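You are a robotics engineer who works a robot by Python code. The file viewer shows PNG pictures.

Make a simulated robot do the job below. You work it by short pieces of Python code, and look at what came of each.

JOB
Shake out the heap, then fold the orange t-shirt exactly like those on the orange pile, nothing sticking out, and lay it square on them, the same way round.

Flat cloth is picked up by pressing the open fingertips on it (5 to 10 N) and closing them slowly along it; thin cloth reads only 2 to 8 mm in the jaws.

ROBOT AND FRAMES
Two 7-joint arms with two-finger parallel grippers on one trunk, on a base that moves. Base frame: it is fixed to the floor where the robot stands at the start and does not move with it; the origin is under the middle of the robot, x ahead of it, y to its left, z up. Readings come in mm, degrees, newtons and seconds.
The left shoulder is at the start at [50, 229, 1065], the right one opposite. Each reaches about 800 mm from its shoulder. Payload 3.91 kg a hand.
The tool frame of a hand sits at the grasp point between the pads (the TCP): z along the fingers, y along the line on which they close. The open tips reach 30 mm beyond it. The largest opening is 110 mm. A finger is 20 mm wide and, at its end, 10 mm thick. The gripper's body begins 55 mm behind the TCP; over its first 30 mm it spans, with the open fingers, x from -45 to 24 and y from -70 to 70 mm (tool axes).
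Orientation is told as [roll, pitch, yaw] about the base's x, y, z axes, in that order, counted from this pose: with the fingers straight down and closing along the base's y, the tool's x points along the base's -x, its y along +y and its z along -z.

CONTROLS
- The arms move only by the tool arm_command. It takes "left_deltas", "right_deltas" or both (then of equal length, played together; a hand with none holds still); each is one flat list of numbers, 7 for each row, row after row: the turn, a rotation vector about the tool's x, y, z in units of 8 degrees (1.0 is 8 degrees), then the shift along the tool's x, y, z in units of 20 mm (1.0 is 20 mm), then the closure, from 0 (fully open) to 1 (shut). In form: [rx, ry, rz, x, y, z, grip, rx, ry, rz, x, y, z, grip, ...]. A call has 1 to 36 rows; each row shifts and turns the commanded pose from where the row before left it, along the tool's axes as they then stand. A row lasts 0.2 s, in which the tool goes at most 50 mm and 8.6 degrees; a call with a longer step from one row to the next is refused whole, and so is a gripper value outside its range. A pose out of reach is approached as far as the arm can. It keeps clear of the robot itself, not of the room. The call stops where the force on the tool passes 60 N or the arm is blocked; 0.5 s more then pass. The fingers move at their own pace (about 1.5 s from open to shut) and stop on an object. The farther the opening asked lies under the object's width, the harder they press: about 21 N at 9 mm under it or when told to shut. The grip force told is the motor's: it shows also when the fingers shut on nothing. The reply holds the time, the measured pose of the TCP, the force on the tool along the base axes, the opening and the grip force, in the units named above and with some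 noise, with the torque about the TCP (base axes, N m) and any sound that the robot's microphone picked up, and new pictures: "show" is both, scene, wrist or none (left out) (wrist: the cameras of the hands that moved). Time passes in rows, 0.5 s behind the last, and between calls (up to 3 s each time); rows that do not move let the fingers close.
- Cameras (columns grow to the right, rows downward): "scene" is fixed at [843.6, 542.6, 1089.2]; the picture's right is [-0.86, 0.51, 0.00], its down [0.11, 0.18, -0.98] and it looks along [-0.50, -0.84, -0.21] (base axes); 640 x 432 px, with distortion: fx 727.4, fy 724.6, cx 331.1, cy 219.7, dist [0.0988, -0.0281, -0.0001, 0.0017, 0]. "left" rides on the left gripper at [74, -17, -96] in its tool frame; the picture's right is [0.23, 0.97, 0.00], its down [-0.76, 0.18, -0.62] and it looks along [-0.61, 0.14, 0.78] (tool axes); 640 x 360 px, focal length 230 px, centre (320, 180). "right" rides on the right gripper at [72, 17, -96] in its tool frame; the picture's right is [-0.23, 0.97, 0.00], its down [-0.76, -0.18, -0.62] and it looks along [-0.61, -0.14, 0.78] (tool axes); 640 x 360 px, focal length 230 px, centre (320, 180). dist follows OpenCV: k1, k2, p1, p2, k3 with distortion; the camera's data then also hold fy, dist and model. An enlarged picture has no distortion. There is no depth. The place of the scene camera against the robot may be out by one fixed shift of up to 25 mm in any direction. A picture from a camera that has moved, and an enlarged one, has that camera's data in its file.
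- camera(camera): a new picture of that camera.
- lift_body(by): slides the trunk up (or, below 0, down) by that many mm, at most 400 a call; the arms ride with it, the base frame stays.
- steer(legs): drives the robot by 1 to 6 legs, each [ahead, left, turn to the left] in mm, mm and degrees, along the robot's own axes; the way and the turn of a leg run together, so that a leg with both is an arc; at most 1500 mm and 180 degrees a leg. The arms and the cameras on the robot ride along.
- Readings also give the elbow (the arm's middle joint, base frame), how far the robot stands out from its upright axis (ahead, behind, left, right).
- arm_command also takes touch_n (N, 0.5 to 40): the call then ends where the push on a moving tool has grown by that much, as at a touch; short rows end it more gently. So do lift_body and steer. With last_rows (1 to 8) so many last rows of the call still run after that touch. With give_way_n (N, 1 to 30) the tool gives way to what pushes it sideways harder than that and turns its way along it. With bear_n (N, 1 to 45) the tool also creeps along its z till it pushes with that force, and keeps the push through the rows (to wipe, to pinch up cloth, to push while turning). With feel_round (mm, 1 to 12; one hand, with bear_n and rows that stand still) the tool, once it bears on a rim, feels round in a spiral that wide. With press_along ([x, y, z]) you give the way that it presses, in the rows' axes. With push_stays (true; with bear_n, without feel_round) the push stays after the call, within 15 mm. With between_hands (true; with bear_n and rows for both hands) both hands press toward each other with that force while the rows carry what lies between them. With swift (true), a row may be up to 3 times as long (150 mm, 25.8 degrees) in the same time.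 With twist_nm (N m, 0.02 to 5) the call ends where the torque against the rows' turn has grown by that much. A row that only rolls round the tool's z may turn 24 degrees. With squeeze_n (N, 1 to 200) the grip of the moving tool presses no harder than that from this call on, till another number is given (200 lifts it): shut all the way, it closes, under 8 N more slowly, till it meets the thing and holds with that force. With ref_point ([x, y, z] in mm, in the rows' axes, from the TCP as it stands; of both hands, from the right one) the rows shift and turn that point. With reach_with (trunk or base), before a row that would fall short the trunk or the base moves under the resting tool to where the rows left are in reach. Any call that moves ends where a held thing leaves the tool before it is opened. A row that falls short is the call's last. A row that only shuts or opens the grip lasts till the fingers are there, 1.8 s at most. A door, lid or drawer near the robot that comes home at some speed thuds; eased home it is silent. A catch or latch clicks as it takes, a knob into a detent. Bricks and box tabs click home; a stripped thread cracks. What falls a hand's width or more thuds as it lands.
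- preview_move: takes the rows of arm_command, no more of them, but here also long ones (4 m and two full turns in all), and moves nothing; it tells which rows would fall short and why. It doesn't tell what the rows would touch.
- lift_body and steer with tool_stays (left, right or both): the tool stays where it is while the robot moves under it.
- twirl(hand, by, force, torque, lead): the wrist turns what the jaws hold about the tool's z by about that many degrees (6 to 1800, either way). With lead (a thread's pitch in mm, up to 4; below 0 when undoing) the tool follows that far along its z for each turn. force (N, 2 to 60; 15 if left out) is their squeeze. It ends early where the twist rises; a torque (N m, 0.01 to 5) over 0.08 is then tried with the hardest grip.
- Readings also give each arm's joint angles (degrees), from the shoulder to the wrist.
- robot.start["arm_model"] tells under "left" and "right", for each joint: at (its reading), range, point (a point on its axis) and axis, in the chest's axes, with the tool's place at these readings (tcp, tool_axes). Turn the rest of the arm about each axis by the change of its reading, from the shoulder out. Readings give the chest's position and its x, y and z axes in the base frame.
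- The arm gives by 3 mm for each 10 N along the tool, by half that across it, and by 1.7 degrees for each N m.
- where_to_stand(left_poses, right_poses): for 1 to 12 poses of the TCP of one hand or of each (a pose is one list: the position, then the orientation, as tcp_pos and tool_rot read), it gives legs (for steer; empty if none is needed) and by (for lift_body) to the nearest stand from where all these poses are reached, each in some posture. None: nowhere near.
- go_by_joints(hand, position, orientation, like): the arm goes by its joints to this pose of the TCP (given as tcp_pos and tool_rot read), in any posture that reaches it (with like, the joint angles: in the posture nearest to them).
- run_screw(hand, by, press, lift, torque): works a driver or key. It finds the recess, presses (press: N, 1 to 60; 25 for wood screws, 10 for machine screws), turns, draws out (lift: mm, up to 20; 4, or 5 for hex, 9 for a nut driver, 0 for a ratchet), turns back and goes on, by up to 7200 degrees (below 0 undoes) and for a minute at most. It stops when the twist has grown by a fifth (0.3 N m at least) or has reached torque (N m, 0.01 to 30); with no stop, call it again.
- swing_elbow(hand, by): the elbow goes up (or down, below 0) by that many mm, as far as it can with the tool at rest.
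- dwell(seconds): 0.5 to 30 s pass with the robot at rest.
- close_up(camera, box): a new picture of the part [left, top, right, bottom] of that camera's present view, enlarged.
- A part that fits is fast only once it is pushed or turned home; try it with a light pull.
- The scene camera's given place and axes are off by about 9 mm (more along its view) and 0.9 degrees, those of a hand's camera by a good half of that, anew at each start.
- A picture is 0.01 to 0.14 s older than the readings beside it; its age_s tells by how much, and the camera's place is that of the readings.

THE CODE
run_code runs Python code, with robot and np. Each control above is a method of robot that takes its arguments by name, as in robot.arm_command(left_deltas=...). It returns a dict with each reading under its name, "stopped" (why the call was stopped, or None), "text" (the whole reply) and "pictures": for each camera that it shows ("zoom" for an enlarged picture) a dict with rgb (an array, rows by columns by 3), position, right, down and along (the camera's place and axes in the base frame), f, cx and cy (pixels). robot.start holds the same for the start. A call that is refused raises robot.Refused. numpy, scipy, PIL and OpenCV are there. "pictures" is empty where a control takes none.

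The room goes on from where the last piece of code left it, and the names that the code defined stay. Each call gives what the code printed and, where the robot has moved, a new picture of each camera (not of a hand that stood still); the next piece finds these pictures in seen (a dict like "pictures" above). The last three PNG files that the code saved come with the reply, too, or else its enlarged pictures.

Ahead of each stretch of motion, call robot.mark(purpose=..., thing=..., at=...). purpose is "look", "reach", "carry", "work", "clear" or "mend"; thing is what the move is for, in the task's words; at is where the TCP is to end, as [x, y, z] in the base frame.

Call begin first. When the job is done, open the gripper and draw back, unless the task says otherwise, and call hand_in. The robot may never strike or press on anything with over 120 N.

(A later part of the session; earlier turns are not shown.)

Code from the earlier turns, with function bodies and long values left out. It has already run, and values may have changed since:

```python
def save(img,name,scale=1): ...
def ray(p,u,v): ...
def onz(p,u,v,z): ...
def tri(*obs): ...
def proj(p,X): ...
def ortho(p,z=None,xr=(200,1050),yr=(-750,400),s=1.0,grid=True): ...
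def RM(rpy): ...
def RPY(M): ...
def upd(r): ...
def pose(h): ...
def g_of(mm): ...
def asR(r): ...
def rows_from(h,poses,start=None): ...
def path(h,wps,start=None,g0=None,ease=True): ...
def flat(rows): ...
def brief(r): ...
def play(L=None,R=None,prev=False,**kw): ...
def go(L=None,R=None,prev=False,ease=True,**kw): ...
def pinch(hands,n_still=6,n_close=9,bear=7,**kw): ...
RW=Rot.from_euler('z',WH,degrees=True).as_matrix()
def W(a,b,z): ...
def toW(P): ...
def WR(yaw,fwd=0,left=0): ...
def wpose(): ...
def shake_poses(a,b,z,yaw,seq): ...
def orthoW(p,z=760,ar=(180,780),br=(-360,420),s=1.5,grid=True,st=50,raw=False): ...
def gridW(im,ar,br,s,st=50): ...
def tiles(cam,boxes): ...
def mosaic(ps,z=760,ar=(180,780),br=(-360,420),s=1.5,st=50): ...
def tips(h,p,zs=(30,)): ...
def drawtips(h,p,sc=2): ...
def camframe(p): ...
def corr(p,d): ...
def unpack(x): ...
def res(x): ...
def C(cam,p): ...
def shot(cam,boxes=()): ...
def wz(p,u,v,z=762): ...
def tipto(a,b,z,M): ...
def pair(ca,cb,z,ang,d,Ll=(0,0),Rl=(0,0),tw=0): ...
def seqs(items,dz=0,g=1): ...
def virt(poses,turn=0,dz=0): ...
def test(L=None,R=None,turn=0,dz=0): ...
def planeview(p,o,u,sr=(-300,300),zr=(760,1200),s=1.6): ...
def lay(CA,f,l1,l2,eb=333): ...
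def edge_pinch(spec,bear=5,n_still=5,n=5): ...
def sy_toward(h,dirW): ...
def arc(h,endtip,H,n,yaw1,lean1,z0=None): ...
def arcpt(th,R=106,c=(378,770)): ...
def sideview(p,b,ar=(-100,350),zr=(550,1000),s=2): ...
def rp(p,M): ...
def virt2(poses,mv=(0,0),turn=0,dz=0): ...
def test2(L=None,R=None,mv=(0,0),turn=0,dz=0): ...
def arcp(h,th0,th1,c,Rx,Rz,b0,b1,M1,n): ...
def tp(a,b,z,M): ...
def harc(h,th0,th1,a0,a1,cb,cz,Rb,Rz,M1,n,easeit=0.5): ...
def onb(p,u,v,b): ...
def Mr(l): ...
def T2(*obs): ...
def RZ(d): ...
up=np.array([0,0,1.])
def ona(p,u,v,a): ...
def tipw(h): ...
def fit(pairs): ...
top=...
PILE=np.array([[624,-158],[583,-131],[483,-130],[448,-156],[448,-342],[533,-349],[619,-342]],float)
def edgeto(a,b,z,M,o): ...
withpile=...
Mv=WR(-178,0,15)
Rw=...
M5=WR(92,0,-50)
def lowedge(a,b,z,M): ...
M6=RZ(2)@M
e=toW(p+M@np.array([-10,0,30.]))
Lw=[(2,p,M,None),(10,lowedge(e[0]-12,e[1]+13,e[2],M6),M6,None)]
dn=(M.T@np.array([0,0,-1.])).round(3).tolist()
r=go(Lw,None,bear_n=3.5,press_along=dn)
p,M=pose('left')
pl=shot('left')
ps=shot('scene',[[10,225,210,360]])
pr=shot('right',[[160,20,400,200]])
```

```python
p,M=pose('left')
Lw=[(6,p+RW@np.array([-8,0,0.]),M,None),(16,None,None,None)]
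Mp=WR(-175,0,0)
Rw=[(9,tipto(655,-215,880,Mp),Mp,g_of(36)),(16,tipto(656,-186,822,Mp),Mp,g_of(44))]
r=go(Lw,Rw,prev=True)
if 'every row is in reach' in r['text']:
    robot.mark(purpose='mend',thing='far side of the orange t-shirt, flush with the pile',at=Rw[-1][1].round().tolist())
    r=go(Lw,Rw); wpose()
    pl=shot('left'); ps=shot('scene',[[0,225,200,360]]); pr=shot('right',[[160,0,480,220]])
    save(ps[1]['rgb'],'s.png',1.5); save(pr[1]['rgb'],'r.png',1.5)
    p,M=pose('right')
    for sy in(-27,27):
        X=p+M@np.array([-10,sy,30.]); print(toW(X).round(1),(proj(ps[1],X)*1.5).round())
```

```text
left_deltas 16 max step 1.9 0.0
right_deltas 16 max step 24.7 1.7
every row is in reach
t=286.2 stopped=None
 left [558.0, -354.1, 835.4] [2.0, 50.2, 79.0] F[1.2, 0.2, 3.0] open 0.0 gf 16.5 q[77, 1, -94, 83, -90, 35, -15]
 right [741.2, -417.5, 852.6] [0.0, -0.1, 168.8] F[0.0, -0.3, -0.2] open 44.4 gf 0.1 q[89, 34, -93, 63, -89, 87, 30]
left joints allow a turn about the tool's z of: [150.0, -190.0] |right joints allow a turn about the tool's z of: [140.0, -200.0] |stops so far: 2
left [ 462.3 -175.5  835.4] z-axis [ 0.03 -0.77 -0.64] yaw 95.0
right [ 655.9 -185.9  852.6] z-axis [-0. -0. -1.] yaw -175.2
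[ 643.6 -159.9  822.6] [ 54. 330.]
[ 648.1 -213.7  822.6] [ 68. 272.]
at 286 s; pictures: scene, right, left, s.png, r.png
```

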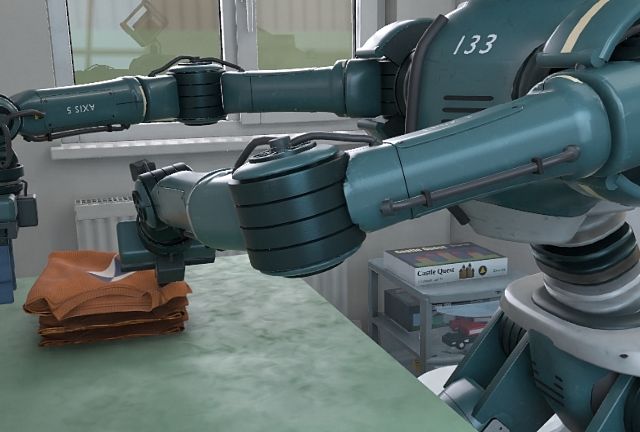

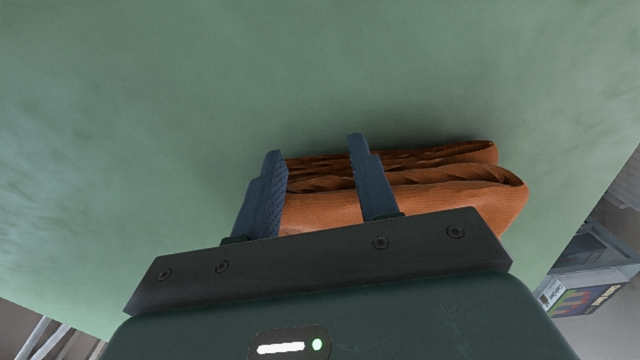

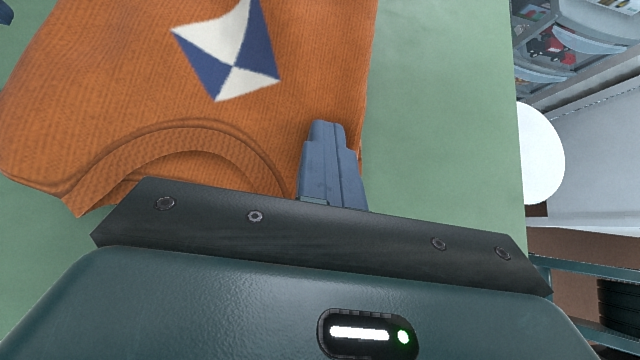

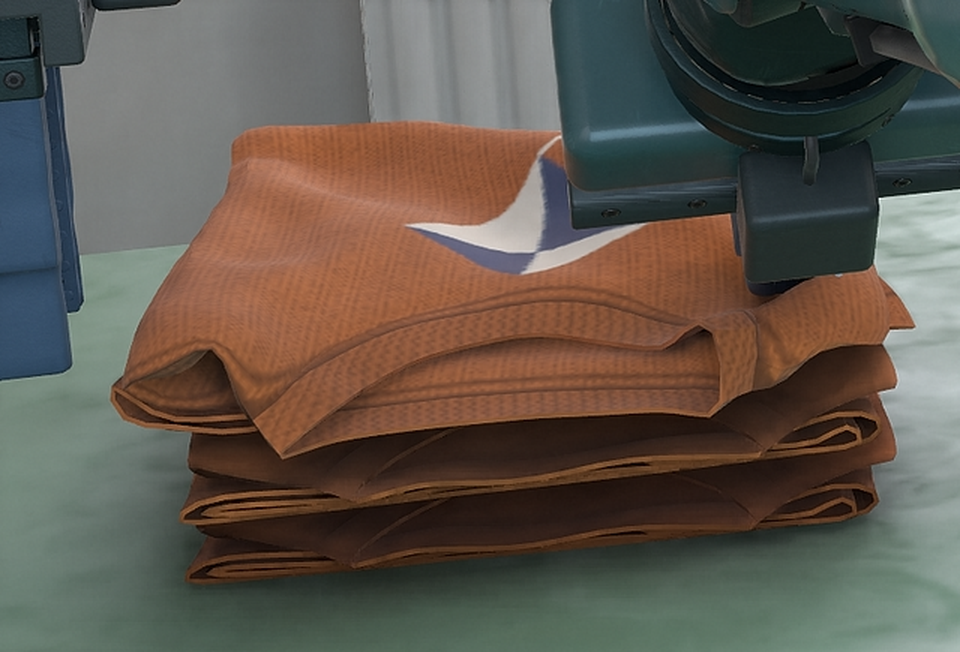

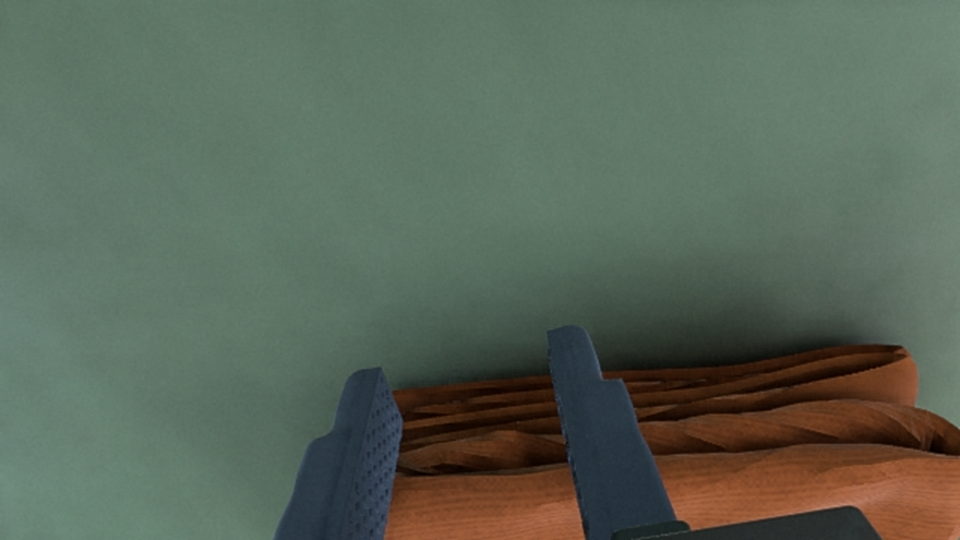

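```python
tr=tipw('right')
Rw=[(3,tipto(653,-186,810.5,Mp),Mp,g_of(44)),(11,tipto(629,-187,810.5,Mp),Mp,g_of(44))]
robot.mark(purpose='mend',thing='far side of the orange t-shirt, flush with the pile',at=Rw[-1][1].round().tolist())
r=go(None,Rw); wpose()
pl=shot('left'); ps=shot('scene',[[0,225,200,360]]); pr=shot('right',[[200,60,600,280]])
save(ps[1]['rgb'],'s.png',1.5); save(pr[1]['rgb'],'r.png',1.5); save(pl[0]['rgb'],'l.png',1.5)
```

```text
t=288.7 stopped=None
 left [557.9, -354.1, 835.3] [2.0, 50.2, 79.0] F[1.1, 0.2, 3.0] open 0.0 gf 15.8 q[77, 1, -94, 83, -90, 35, -15]
 right [715.5, -410.8, 840.4] [0.0, -0.1, 169.3] F[0.3, -0.4, -0.2] open 44.4 gf 0.1 q[88, 39, -94, 73, -90, 85, 35]
right joints allow a turn about the tool's z of: [130.0, -200.0] |stops so far: 2
left [ 462.2 -175.5  835.3] z-axis [ 0.03 -0.77 -0.64] yaw 95.0
right [ 629.3 -186.6  840.4] z-axis [-0. -0. -1.] yaw -174.7
at 289 s; pictures: scene, right, s.png, r.png, l.png
```

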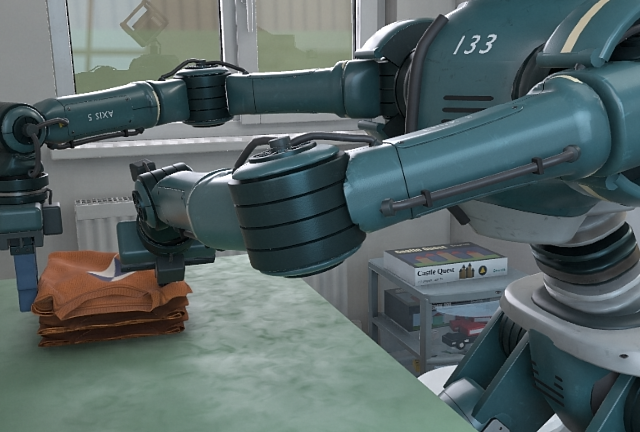

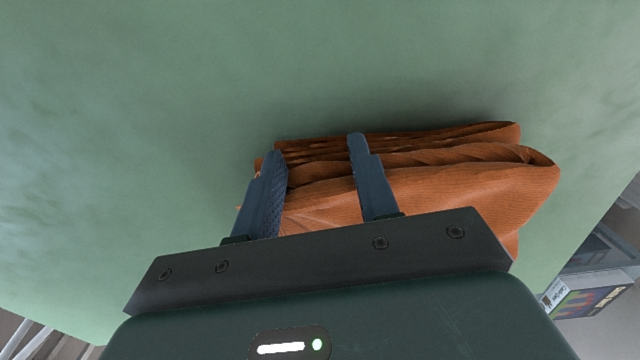

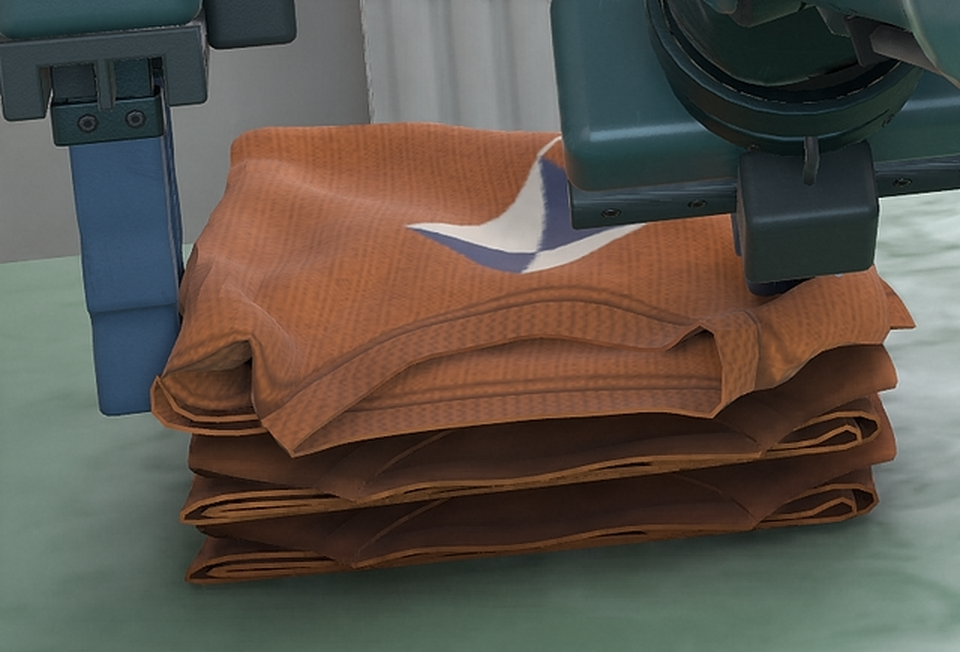

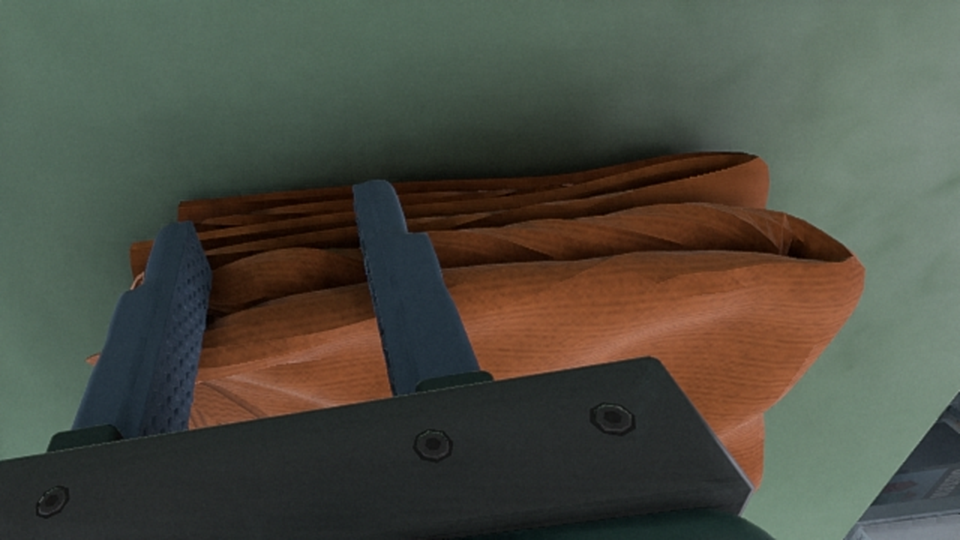

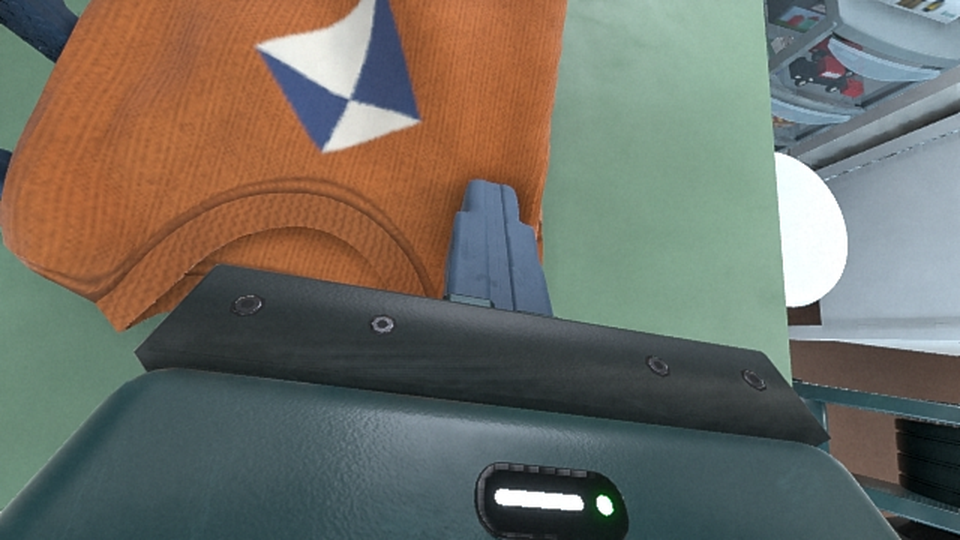

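```python
Rw=[(5,tipto(619,-184,811,Mp),Mp,g_of(44)),(7,tipto(619,-184,811,Mp),Mp,g_of(44))]
r=go(None,Rw); wpose()
ps=shot('scene',[[0,225,200,360]]); save(ps[1]['rgb'],'s0.png',1.5)
p,M=pose('left')
Mv=WR(-176,0,5); M4=WR(92,0,-58)
Rw=[(4,tipto(641,-186,816,Mp),Mp,g_of(46)),(9,tipto(640,-215,880,Mp),Mp,g_of(70)),(17,tipto(560,-290,975,Mv),Mv,g_of(110))]
Lw=[(4,p+28*up+RW@np.array([0,2,0.]),M,g_of(2)),(17,tipto(520,-30,975,M4),M4,g_of(110))]
r=go(Lw,Rw,prev=True)
if 'every row is in reach' in r['text']:
    robot.mark(purpose='clear',thing='orange t-shirt on the pile',at=Rw[-1][1].round().tolist())
    r=go(Lw,Rw); wpose()
    pl=shot('left',[[200,0,440,160]]); ps=shot('scene',[[0,225,200,360]]); pr=shot('right',[[180,0,460,200]])
    save(ps[1]['rgb'],'s.png',1.5); save(pr[1]['rgb'],'r.png',1.5); save(pl[1]['rgb'],'l.png',1.5)
```

```text
t=290.2 stopped=None
 left [557.9, -354.1, 835.3] [2.0, 50.2, 79.0] F[1.1, 0.4, 3.1] open 0.0 gf 16.0 q[77, 1, -94, 83, -89, 35, -15]
 right [706.3, -406.3, 840.9] [0.0, 0.0, 168.8] F[0.4, -0.4, -0.2] open 44.4 gf 0.1 q[88, 40, -94, 76, -90, 85, 37]
right joints allow a turn about the tool's z of: [130.0, -200.0] |stops so far: 2
left [ 462.2 -175.5  835.3] z-axis [ 0.03 -0.77 -0.64] yaw 95.0
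right [ 619.2 -184.8  840.9] z-axis [ 0.  0. -1.] yaw -175.2
left_deltas 17 max step 24.0 0.6
right_deltas 17 max step 24.8 0.6
every row is in reach
t=294.1 stopped=None
 left [661.7, -207.2, 992.0] [3.7, 57.7, 78.0] F[-0.3, 0.9, 0.9] open 110.0 gf 0.1 q[81, 26, -73, 90, -64, 56, -38]
 right [618.8, -493.3, 1004.2] [-5.2, 0.7, 168.4] F[0.1, -0.2, -0.3] open 109.8 gf 0.1 q[103, 60, -86, 87, -80, 103, 30]
left joints allow a turn about the tool's z of: [140.0, -280.0] |right joints allow a turn about the tool's z of: [140.0, -200.0] |stops so far: 2
left [521.5  -5.7 992. ] z-axis [-0.01 -0.85 -0.53] yaw 94.0
right [ 559.1 -292.5 1004.2] z-axis [ 0.01  0.09 -1.  ] yaw -175.6
at 294 s; pictures: scene, right, left, s.png, r.png, l.png
```

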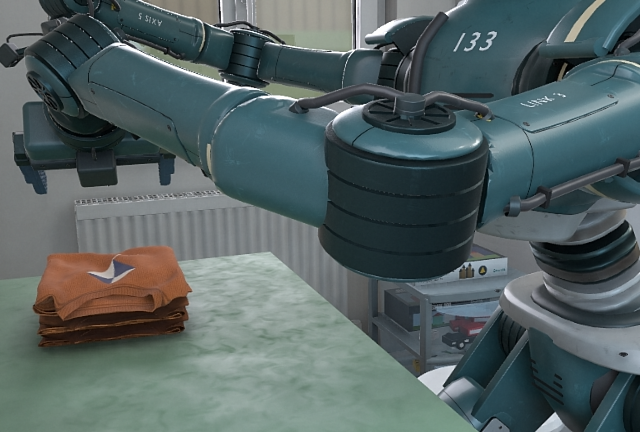

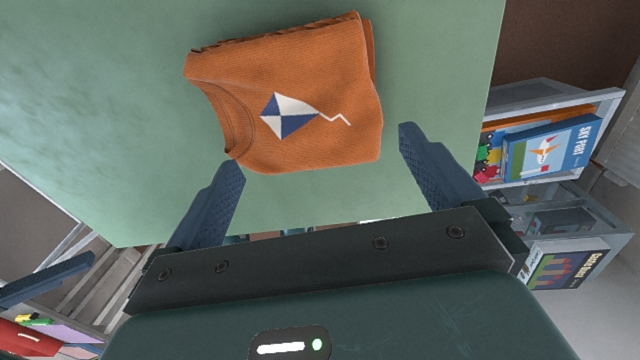

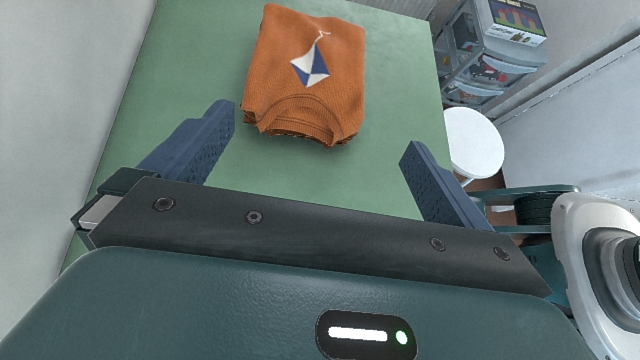

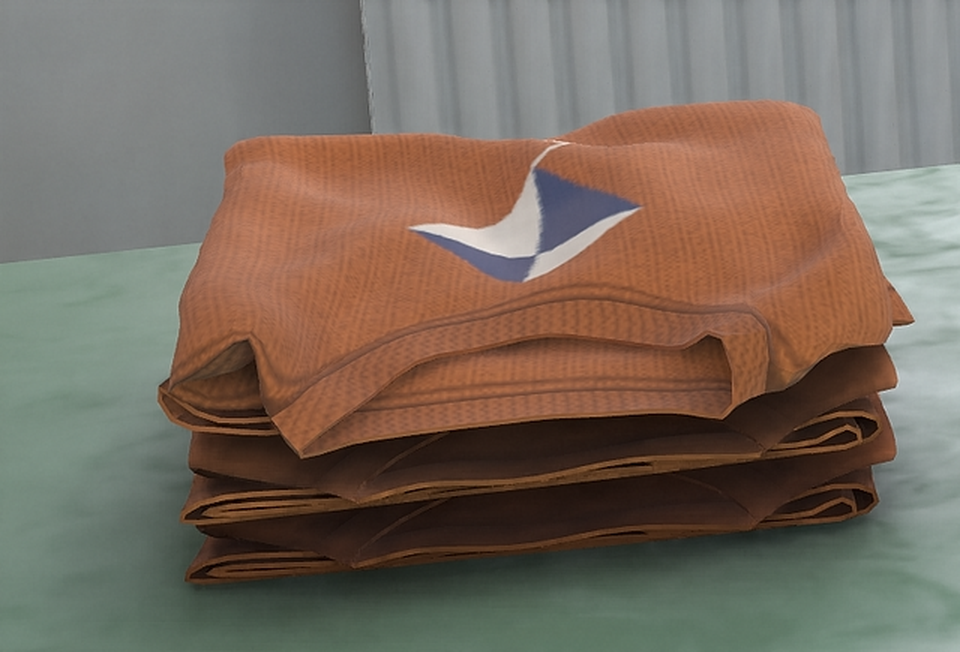

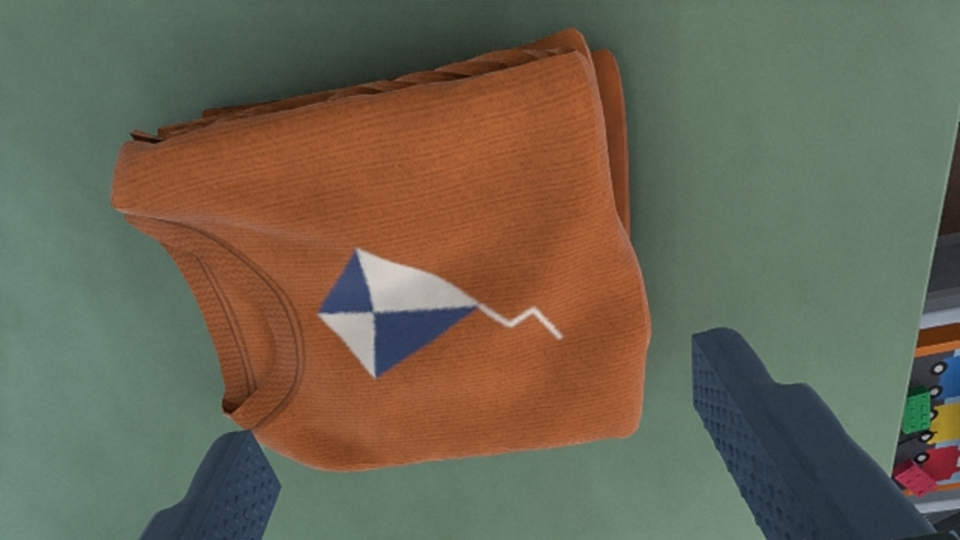

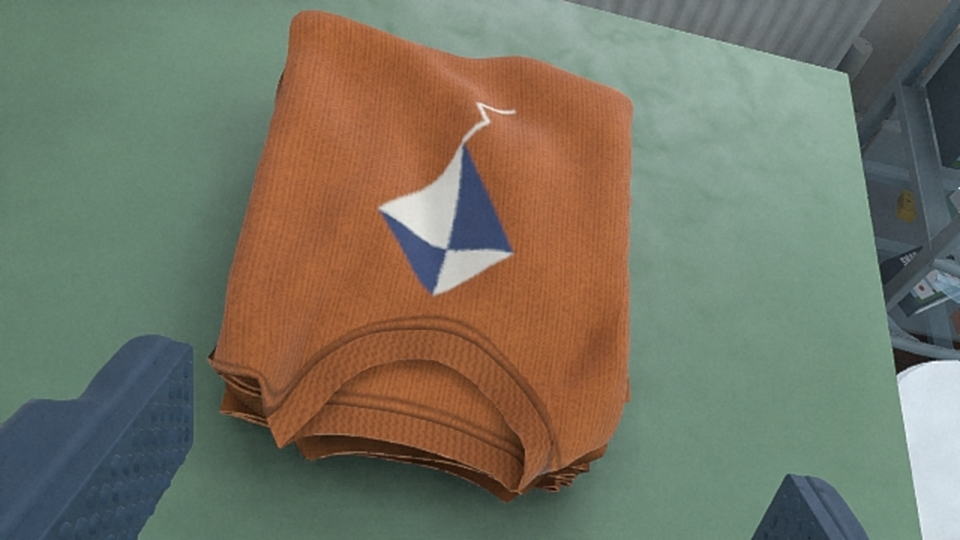

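```python
Lz=pl[1];S1=ps[1];Rz=pr[1]
R2,t=top
def rel(x):  # into the top pile shirt's own (original) frame
    return np.r_[R2.T@(np.array(x[:2])-t),x[2]].round(1)
obs={'far collar':((Lz,280,447),(S1,301,457)),'near collar':((Lz,520,493),(S1,724,417)),'far hem':((Lz,209,358),(S1,160,388)),'far sh':((Lz,215,352),(S1,170,380)),
'near sh':((Lz,615,430),(S1,888,338)),'near hem':((Lz,628,400),(S1,914,322)),'far fold':((Lz,293,22),(S1,228,148)),'near fold':((Lz,632,100),(S1,818,115)),
'kite cross':((Lz,446,250),(S1,538,256)),'kite far':((Lz,379,208),(S1,409,228)),'kite near':((Lz,513,254),(S1,642,207)),'kite tail':((Lz,464,143),(S1,536,166)),'sh arch':((Lz,262,375),(S1,250,338)),
'pile far hem':((Lz,221,410),(S1,181,520)),'pile far collar':((Lz,300,442),(S1,357,500))}
for k,o in obs.items():
    x,e=T2(*o); print(k,x,'in pile frame',rel(x),e)
for k,o in {'far fold':((Rz,585,58),(S1,228,148)),'near fold':((Rz,637,430),(S1,818,115)),'kite cross':((Rz,374,312),(S1,538,256)),'kite tail':((Rz,478,305),(S1,536,166)),'near collar':((Rz,224,410),(S1,724,417)),'string':((Rz,560,337),(S1,570,143))}.items():
    x,e=T2(*o); print('R',k,x,'in pile frame',rel(x),e)
print(PILE.tolist())
save(withpile(mosaic([pr[0],pr[1]],z=826,ar=(400,660),br=(-400,-60),s=3,st=20)),'mr.png')
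save(withpile(mosaic([pl[0],pl[1]],z=818,ar=(400,660),br=(-400,-60),s=3,st=20)),'ml.png')
```

```text
far collar [ 583.7 -118.9  797.4] in pile frame [ 598.6 -132.2  797.4] [0.7, 0.7]
near collar [ 480.4 -123.2  797.4] in pile frame [ 495.3 -127.2  797.4] [1.0, 1.0]
far hem [ 618.3 -144.9  809.9] in pile frame [ 630.7 -161.2  809.9] [0.6, 0.6]
far sh [ 616.4 -147.7  811. ] in pile frame [ 628.5 -163.8  811. ] [0.7, 0.7]
near sh [ 438.1 -165.5  800.9] in pile frame [ 449.3 -165.5  800.9] [1.0, 1.0]
near hem [ 430.7 -186.3  797.9] in pile frame [ 440.1 -185.5  797.9] [2.1, 2.1]
far fold [ 620.6 -321.4  827.5] in pile frame [ 617.  -337.2  827.5] [1.9, 1.9]
near fold [ 448.2 -361.2  814.8] in pile frame [ 441.7 -361.3  814.8] [2.6, 2.6]
kite cross [ 530.6 -230.4  812.6] in pile frame [ 535.6 -238.5  812.6] [1.8, 1.8]
kite far [ 564.  -233.2  822.7] in pile frame [ 568.6 -244.3  822.7] [1.3, 1.3]
kite near [ 501.4 -226.   825.7] in pile frame [ 506.9 -231.4  825.7] [1.6, 1.6]
kite tail [ 532.  -283.2  824.9] in pile frame [ 532.2 -291.2  824.9] [2.1, 2.1]
sh arch [ 594.2 -133.7  824.4] in pile frame [ 607.7 -147.9  824.4] [0.1, 0.1]
pile far hem [ 616.  -142.2  775.7] in pile frame [ 628.6 -158.3  775.7] [0.6, 0.6]
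pile far collar [ 575.6 -133.   780.2] in pile frame [ 589.2 -145.5  780.2] [3.4, 3.4]
R far fold [ 617.7 -327.1  825.9] in pile frame [ 613.6 -342.6  825.9] [1.8, 1.8]
R near fold [ 446.4 -348.   819. ] in pile frame [ 441.1 -348.   819. ] [0.2, 0.2]
R kite cross [ 527.3 -221.5  815.7] in pile frame [ 533.1 -229.3  815.7] [1.2, 1.2]
R kite tail [ 529.  -274.7  827.6] in pile frame [ 530.  -282.4  827.6] [0.6, 0.6]
R near collar [ 477.3 -113.6  802.3] in pile frame [ 493.1 -117.3  802.3] [4.4, 4.4]
R string [ 515.3 -310.2  827.5] in pile frame [ 513.1 -316.5  827.5] [6.3, 6.3]
[[624.0, -158.0], [583.0, -131.0], [483.0, -130.0], [448.0, -156.0], [448.0, -342.0], [533.0, -349.0], [619.0, -342.0]]
at 294 s; pictures: mr.png, ml.png
```

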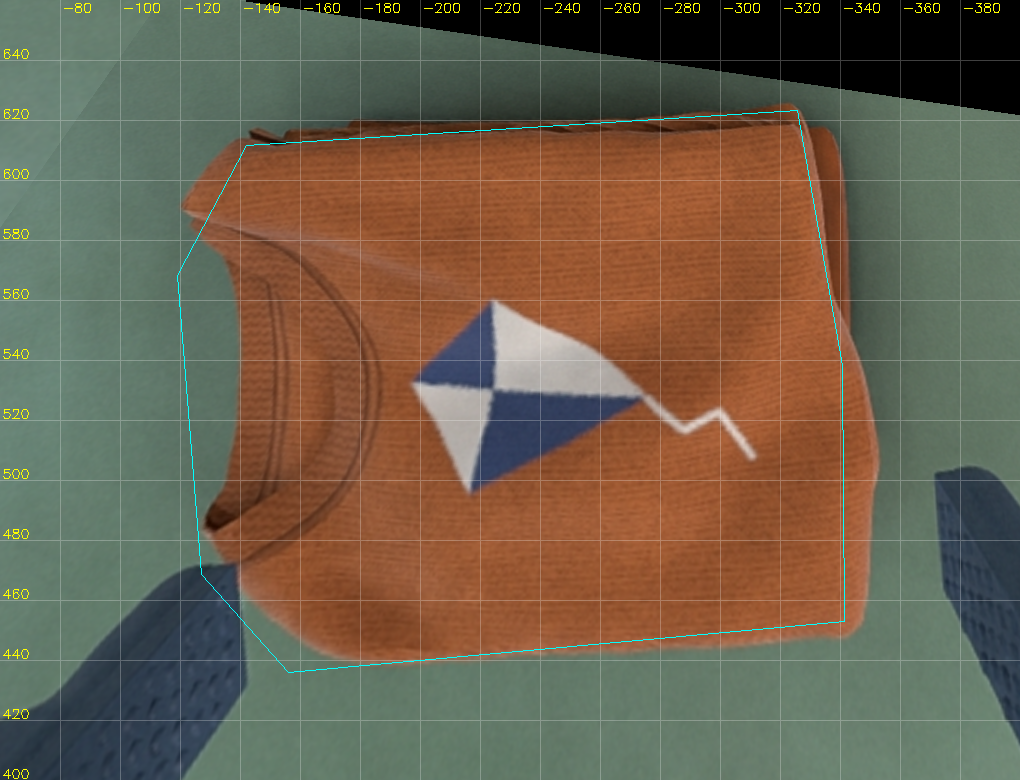

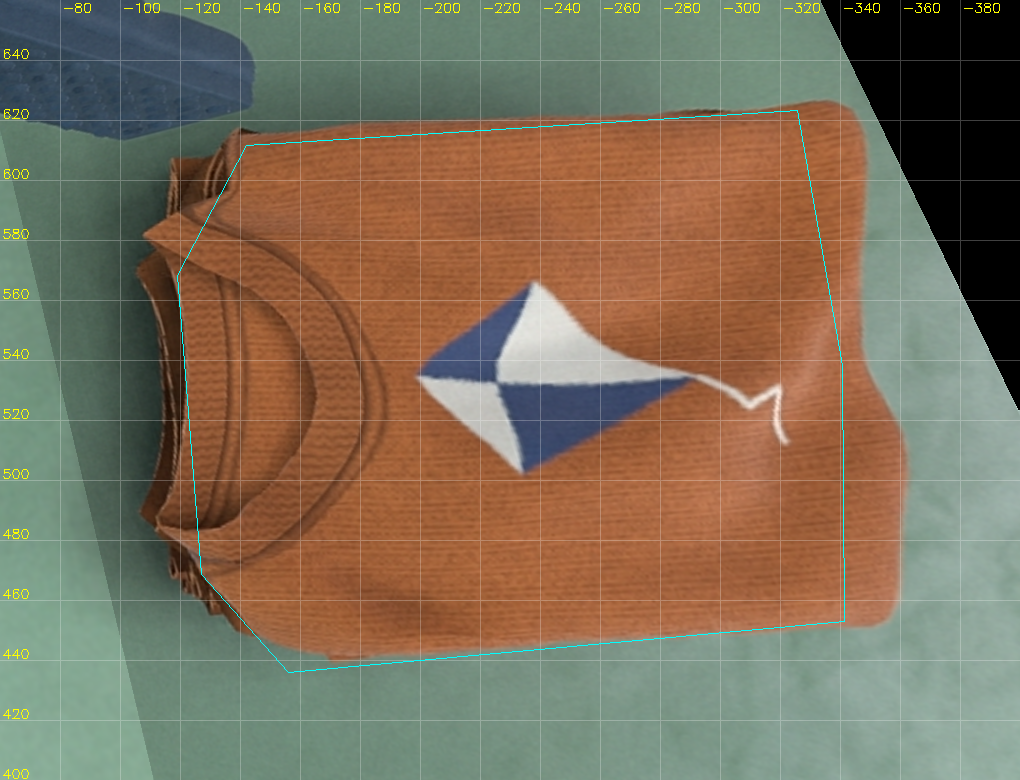

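```python
Mv=WR(-176,0,0); M7=WR(85,0,-25)
Rw=[(10,W(430,-400,1030),Mv,g_of(110))]
Lw=[(10,W(430,140,1030),M7,g_of(110))]
r=go(Lw,Rw,prev=True)
if 'every row is in reach' in r['text']:
    robot.mark(purpose='clear',thing='orange pile',at=Rw[-1][1].round().tolist())
    r=go(Lw,Rw); wpose()
    ps2=shot('scene',[[0,225,200,360]])
    save(ps2[1]['rgb'],'s.png',1.5)
    a=ps[1]['rgb'].astype(float).mean(2); b=ps2[1]['rgb'].astype(float).mean(2)
    save(np.clip(np.dstack([a,b*a.mean()/b.mean(),b*a.mean()/b.mean()])*1.5,0,255),'d.png',1.2)
```

```text
left_deltas 10 max step 26.1 3.4
right_deltas 10 max step 25.2 0.5
every row is in reach
t=296.6 stopped=None
 left [613.6, -41.9, 1029.2] [-2.5, 24.7, 68.7] F[0.6, 0.3, 0.6] open 110.0 gf 0.2 q[101, 44, -77, 110, -65, 84, -30]
 right [465.2, -560.3, 1030.3] [0.0, 0.0, 167.7] F[0.2, -0.2, -0.2] open 109.8 gf 0.0 q[129, 85, -101, 106, -78, 115, 25]
left joints allow a turn about the tool's z of: [150.0, -240.0] |right joints allow a turn about the tool's z of: [140.0, -190.0] |stops so far: 2
left [ 429.7  140.  1029.2] z-axis [ 0.   -0.42 -0.91] yaw 84.7
right [ 429.9 -399.3 1030.3] z-axis [ 0.  0. -1.] yaw -176.3
at 297 s; pictures: scene, right, left, s.png, d.png
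```

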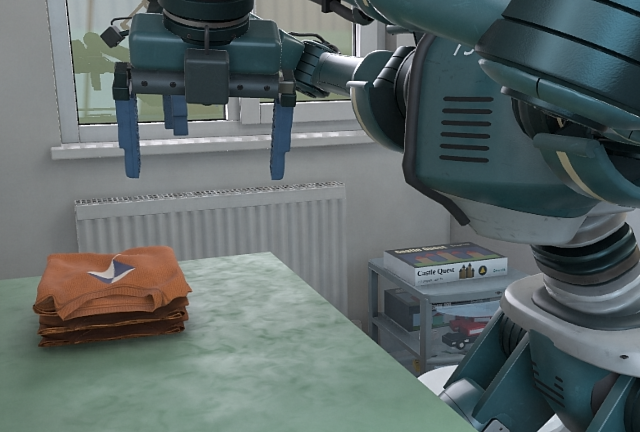

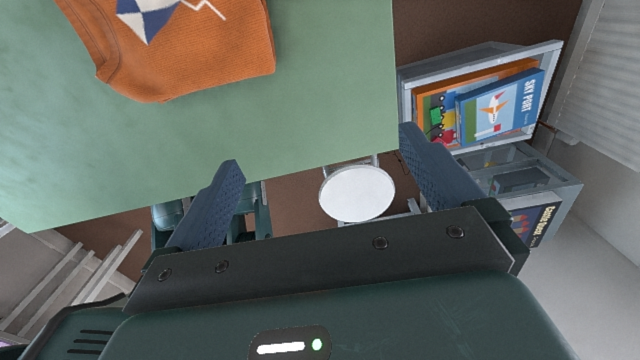

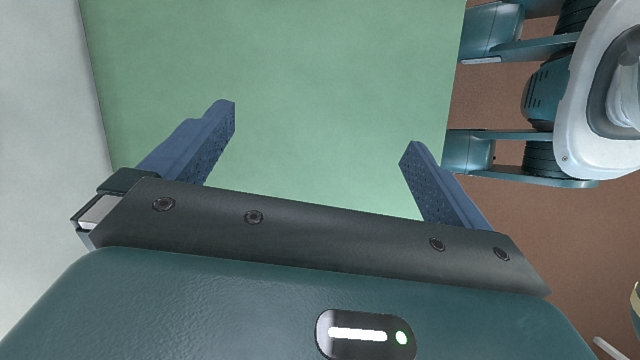

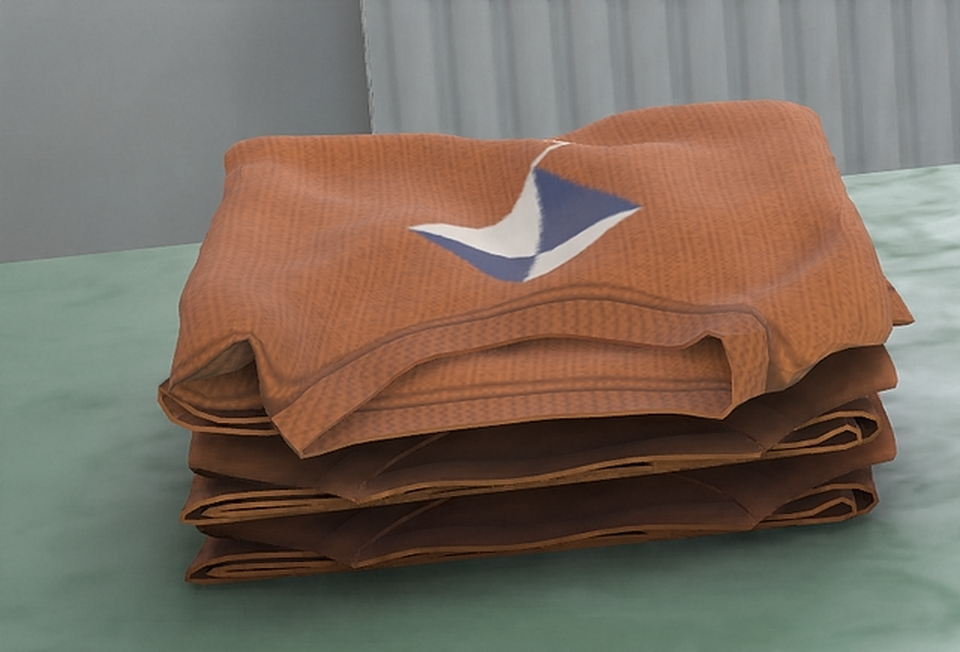

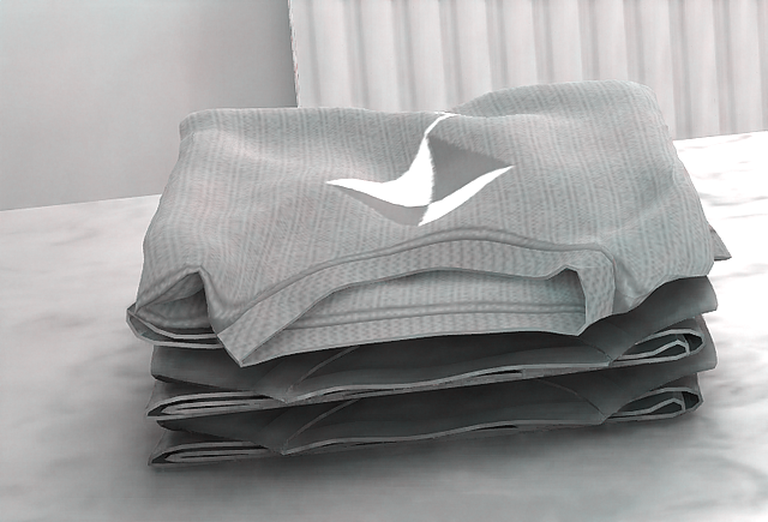

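Request:
hand_in()

```text
Handed in.
```

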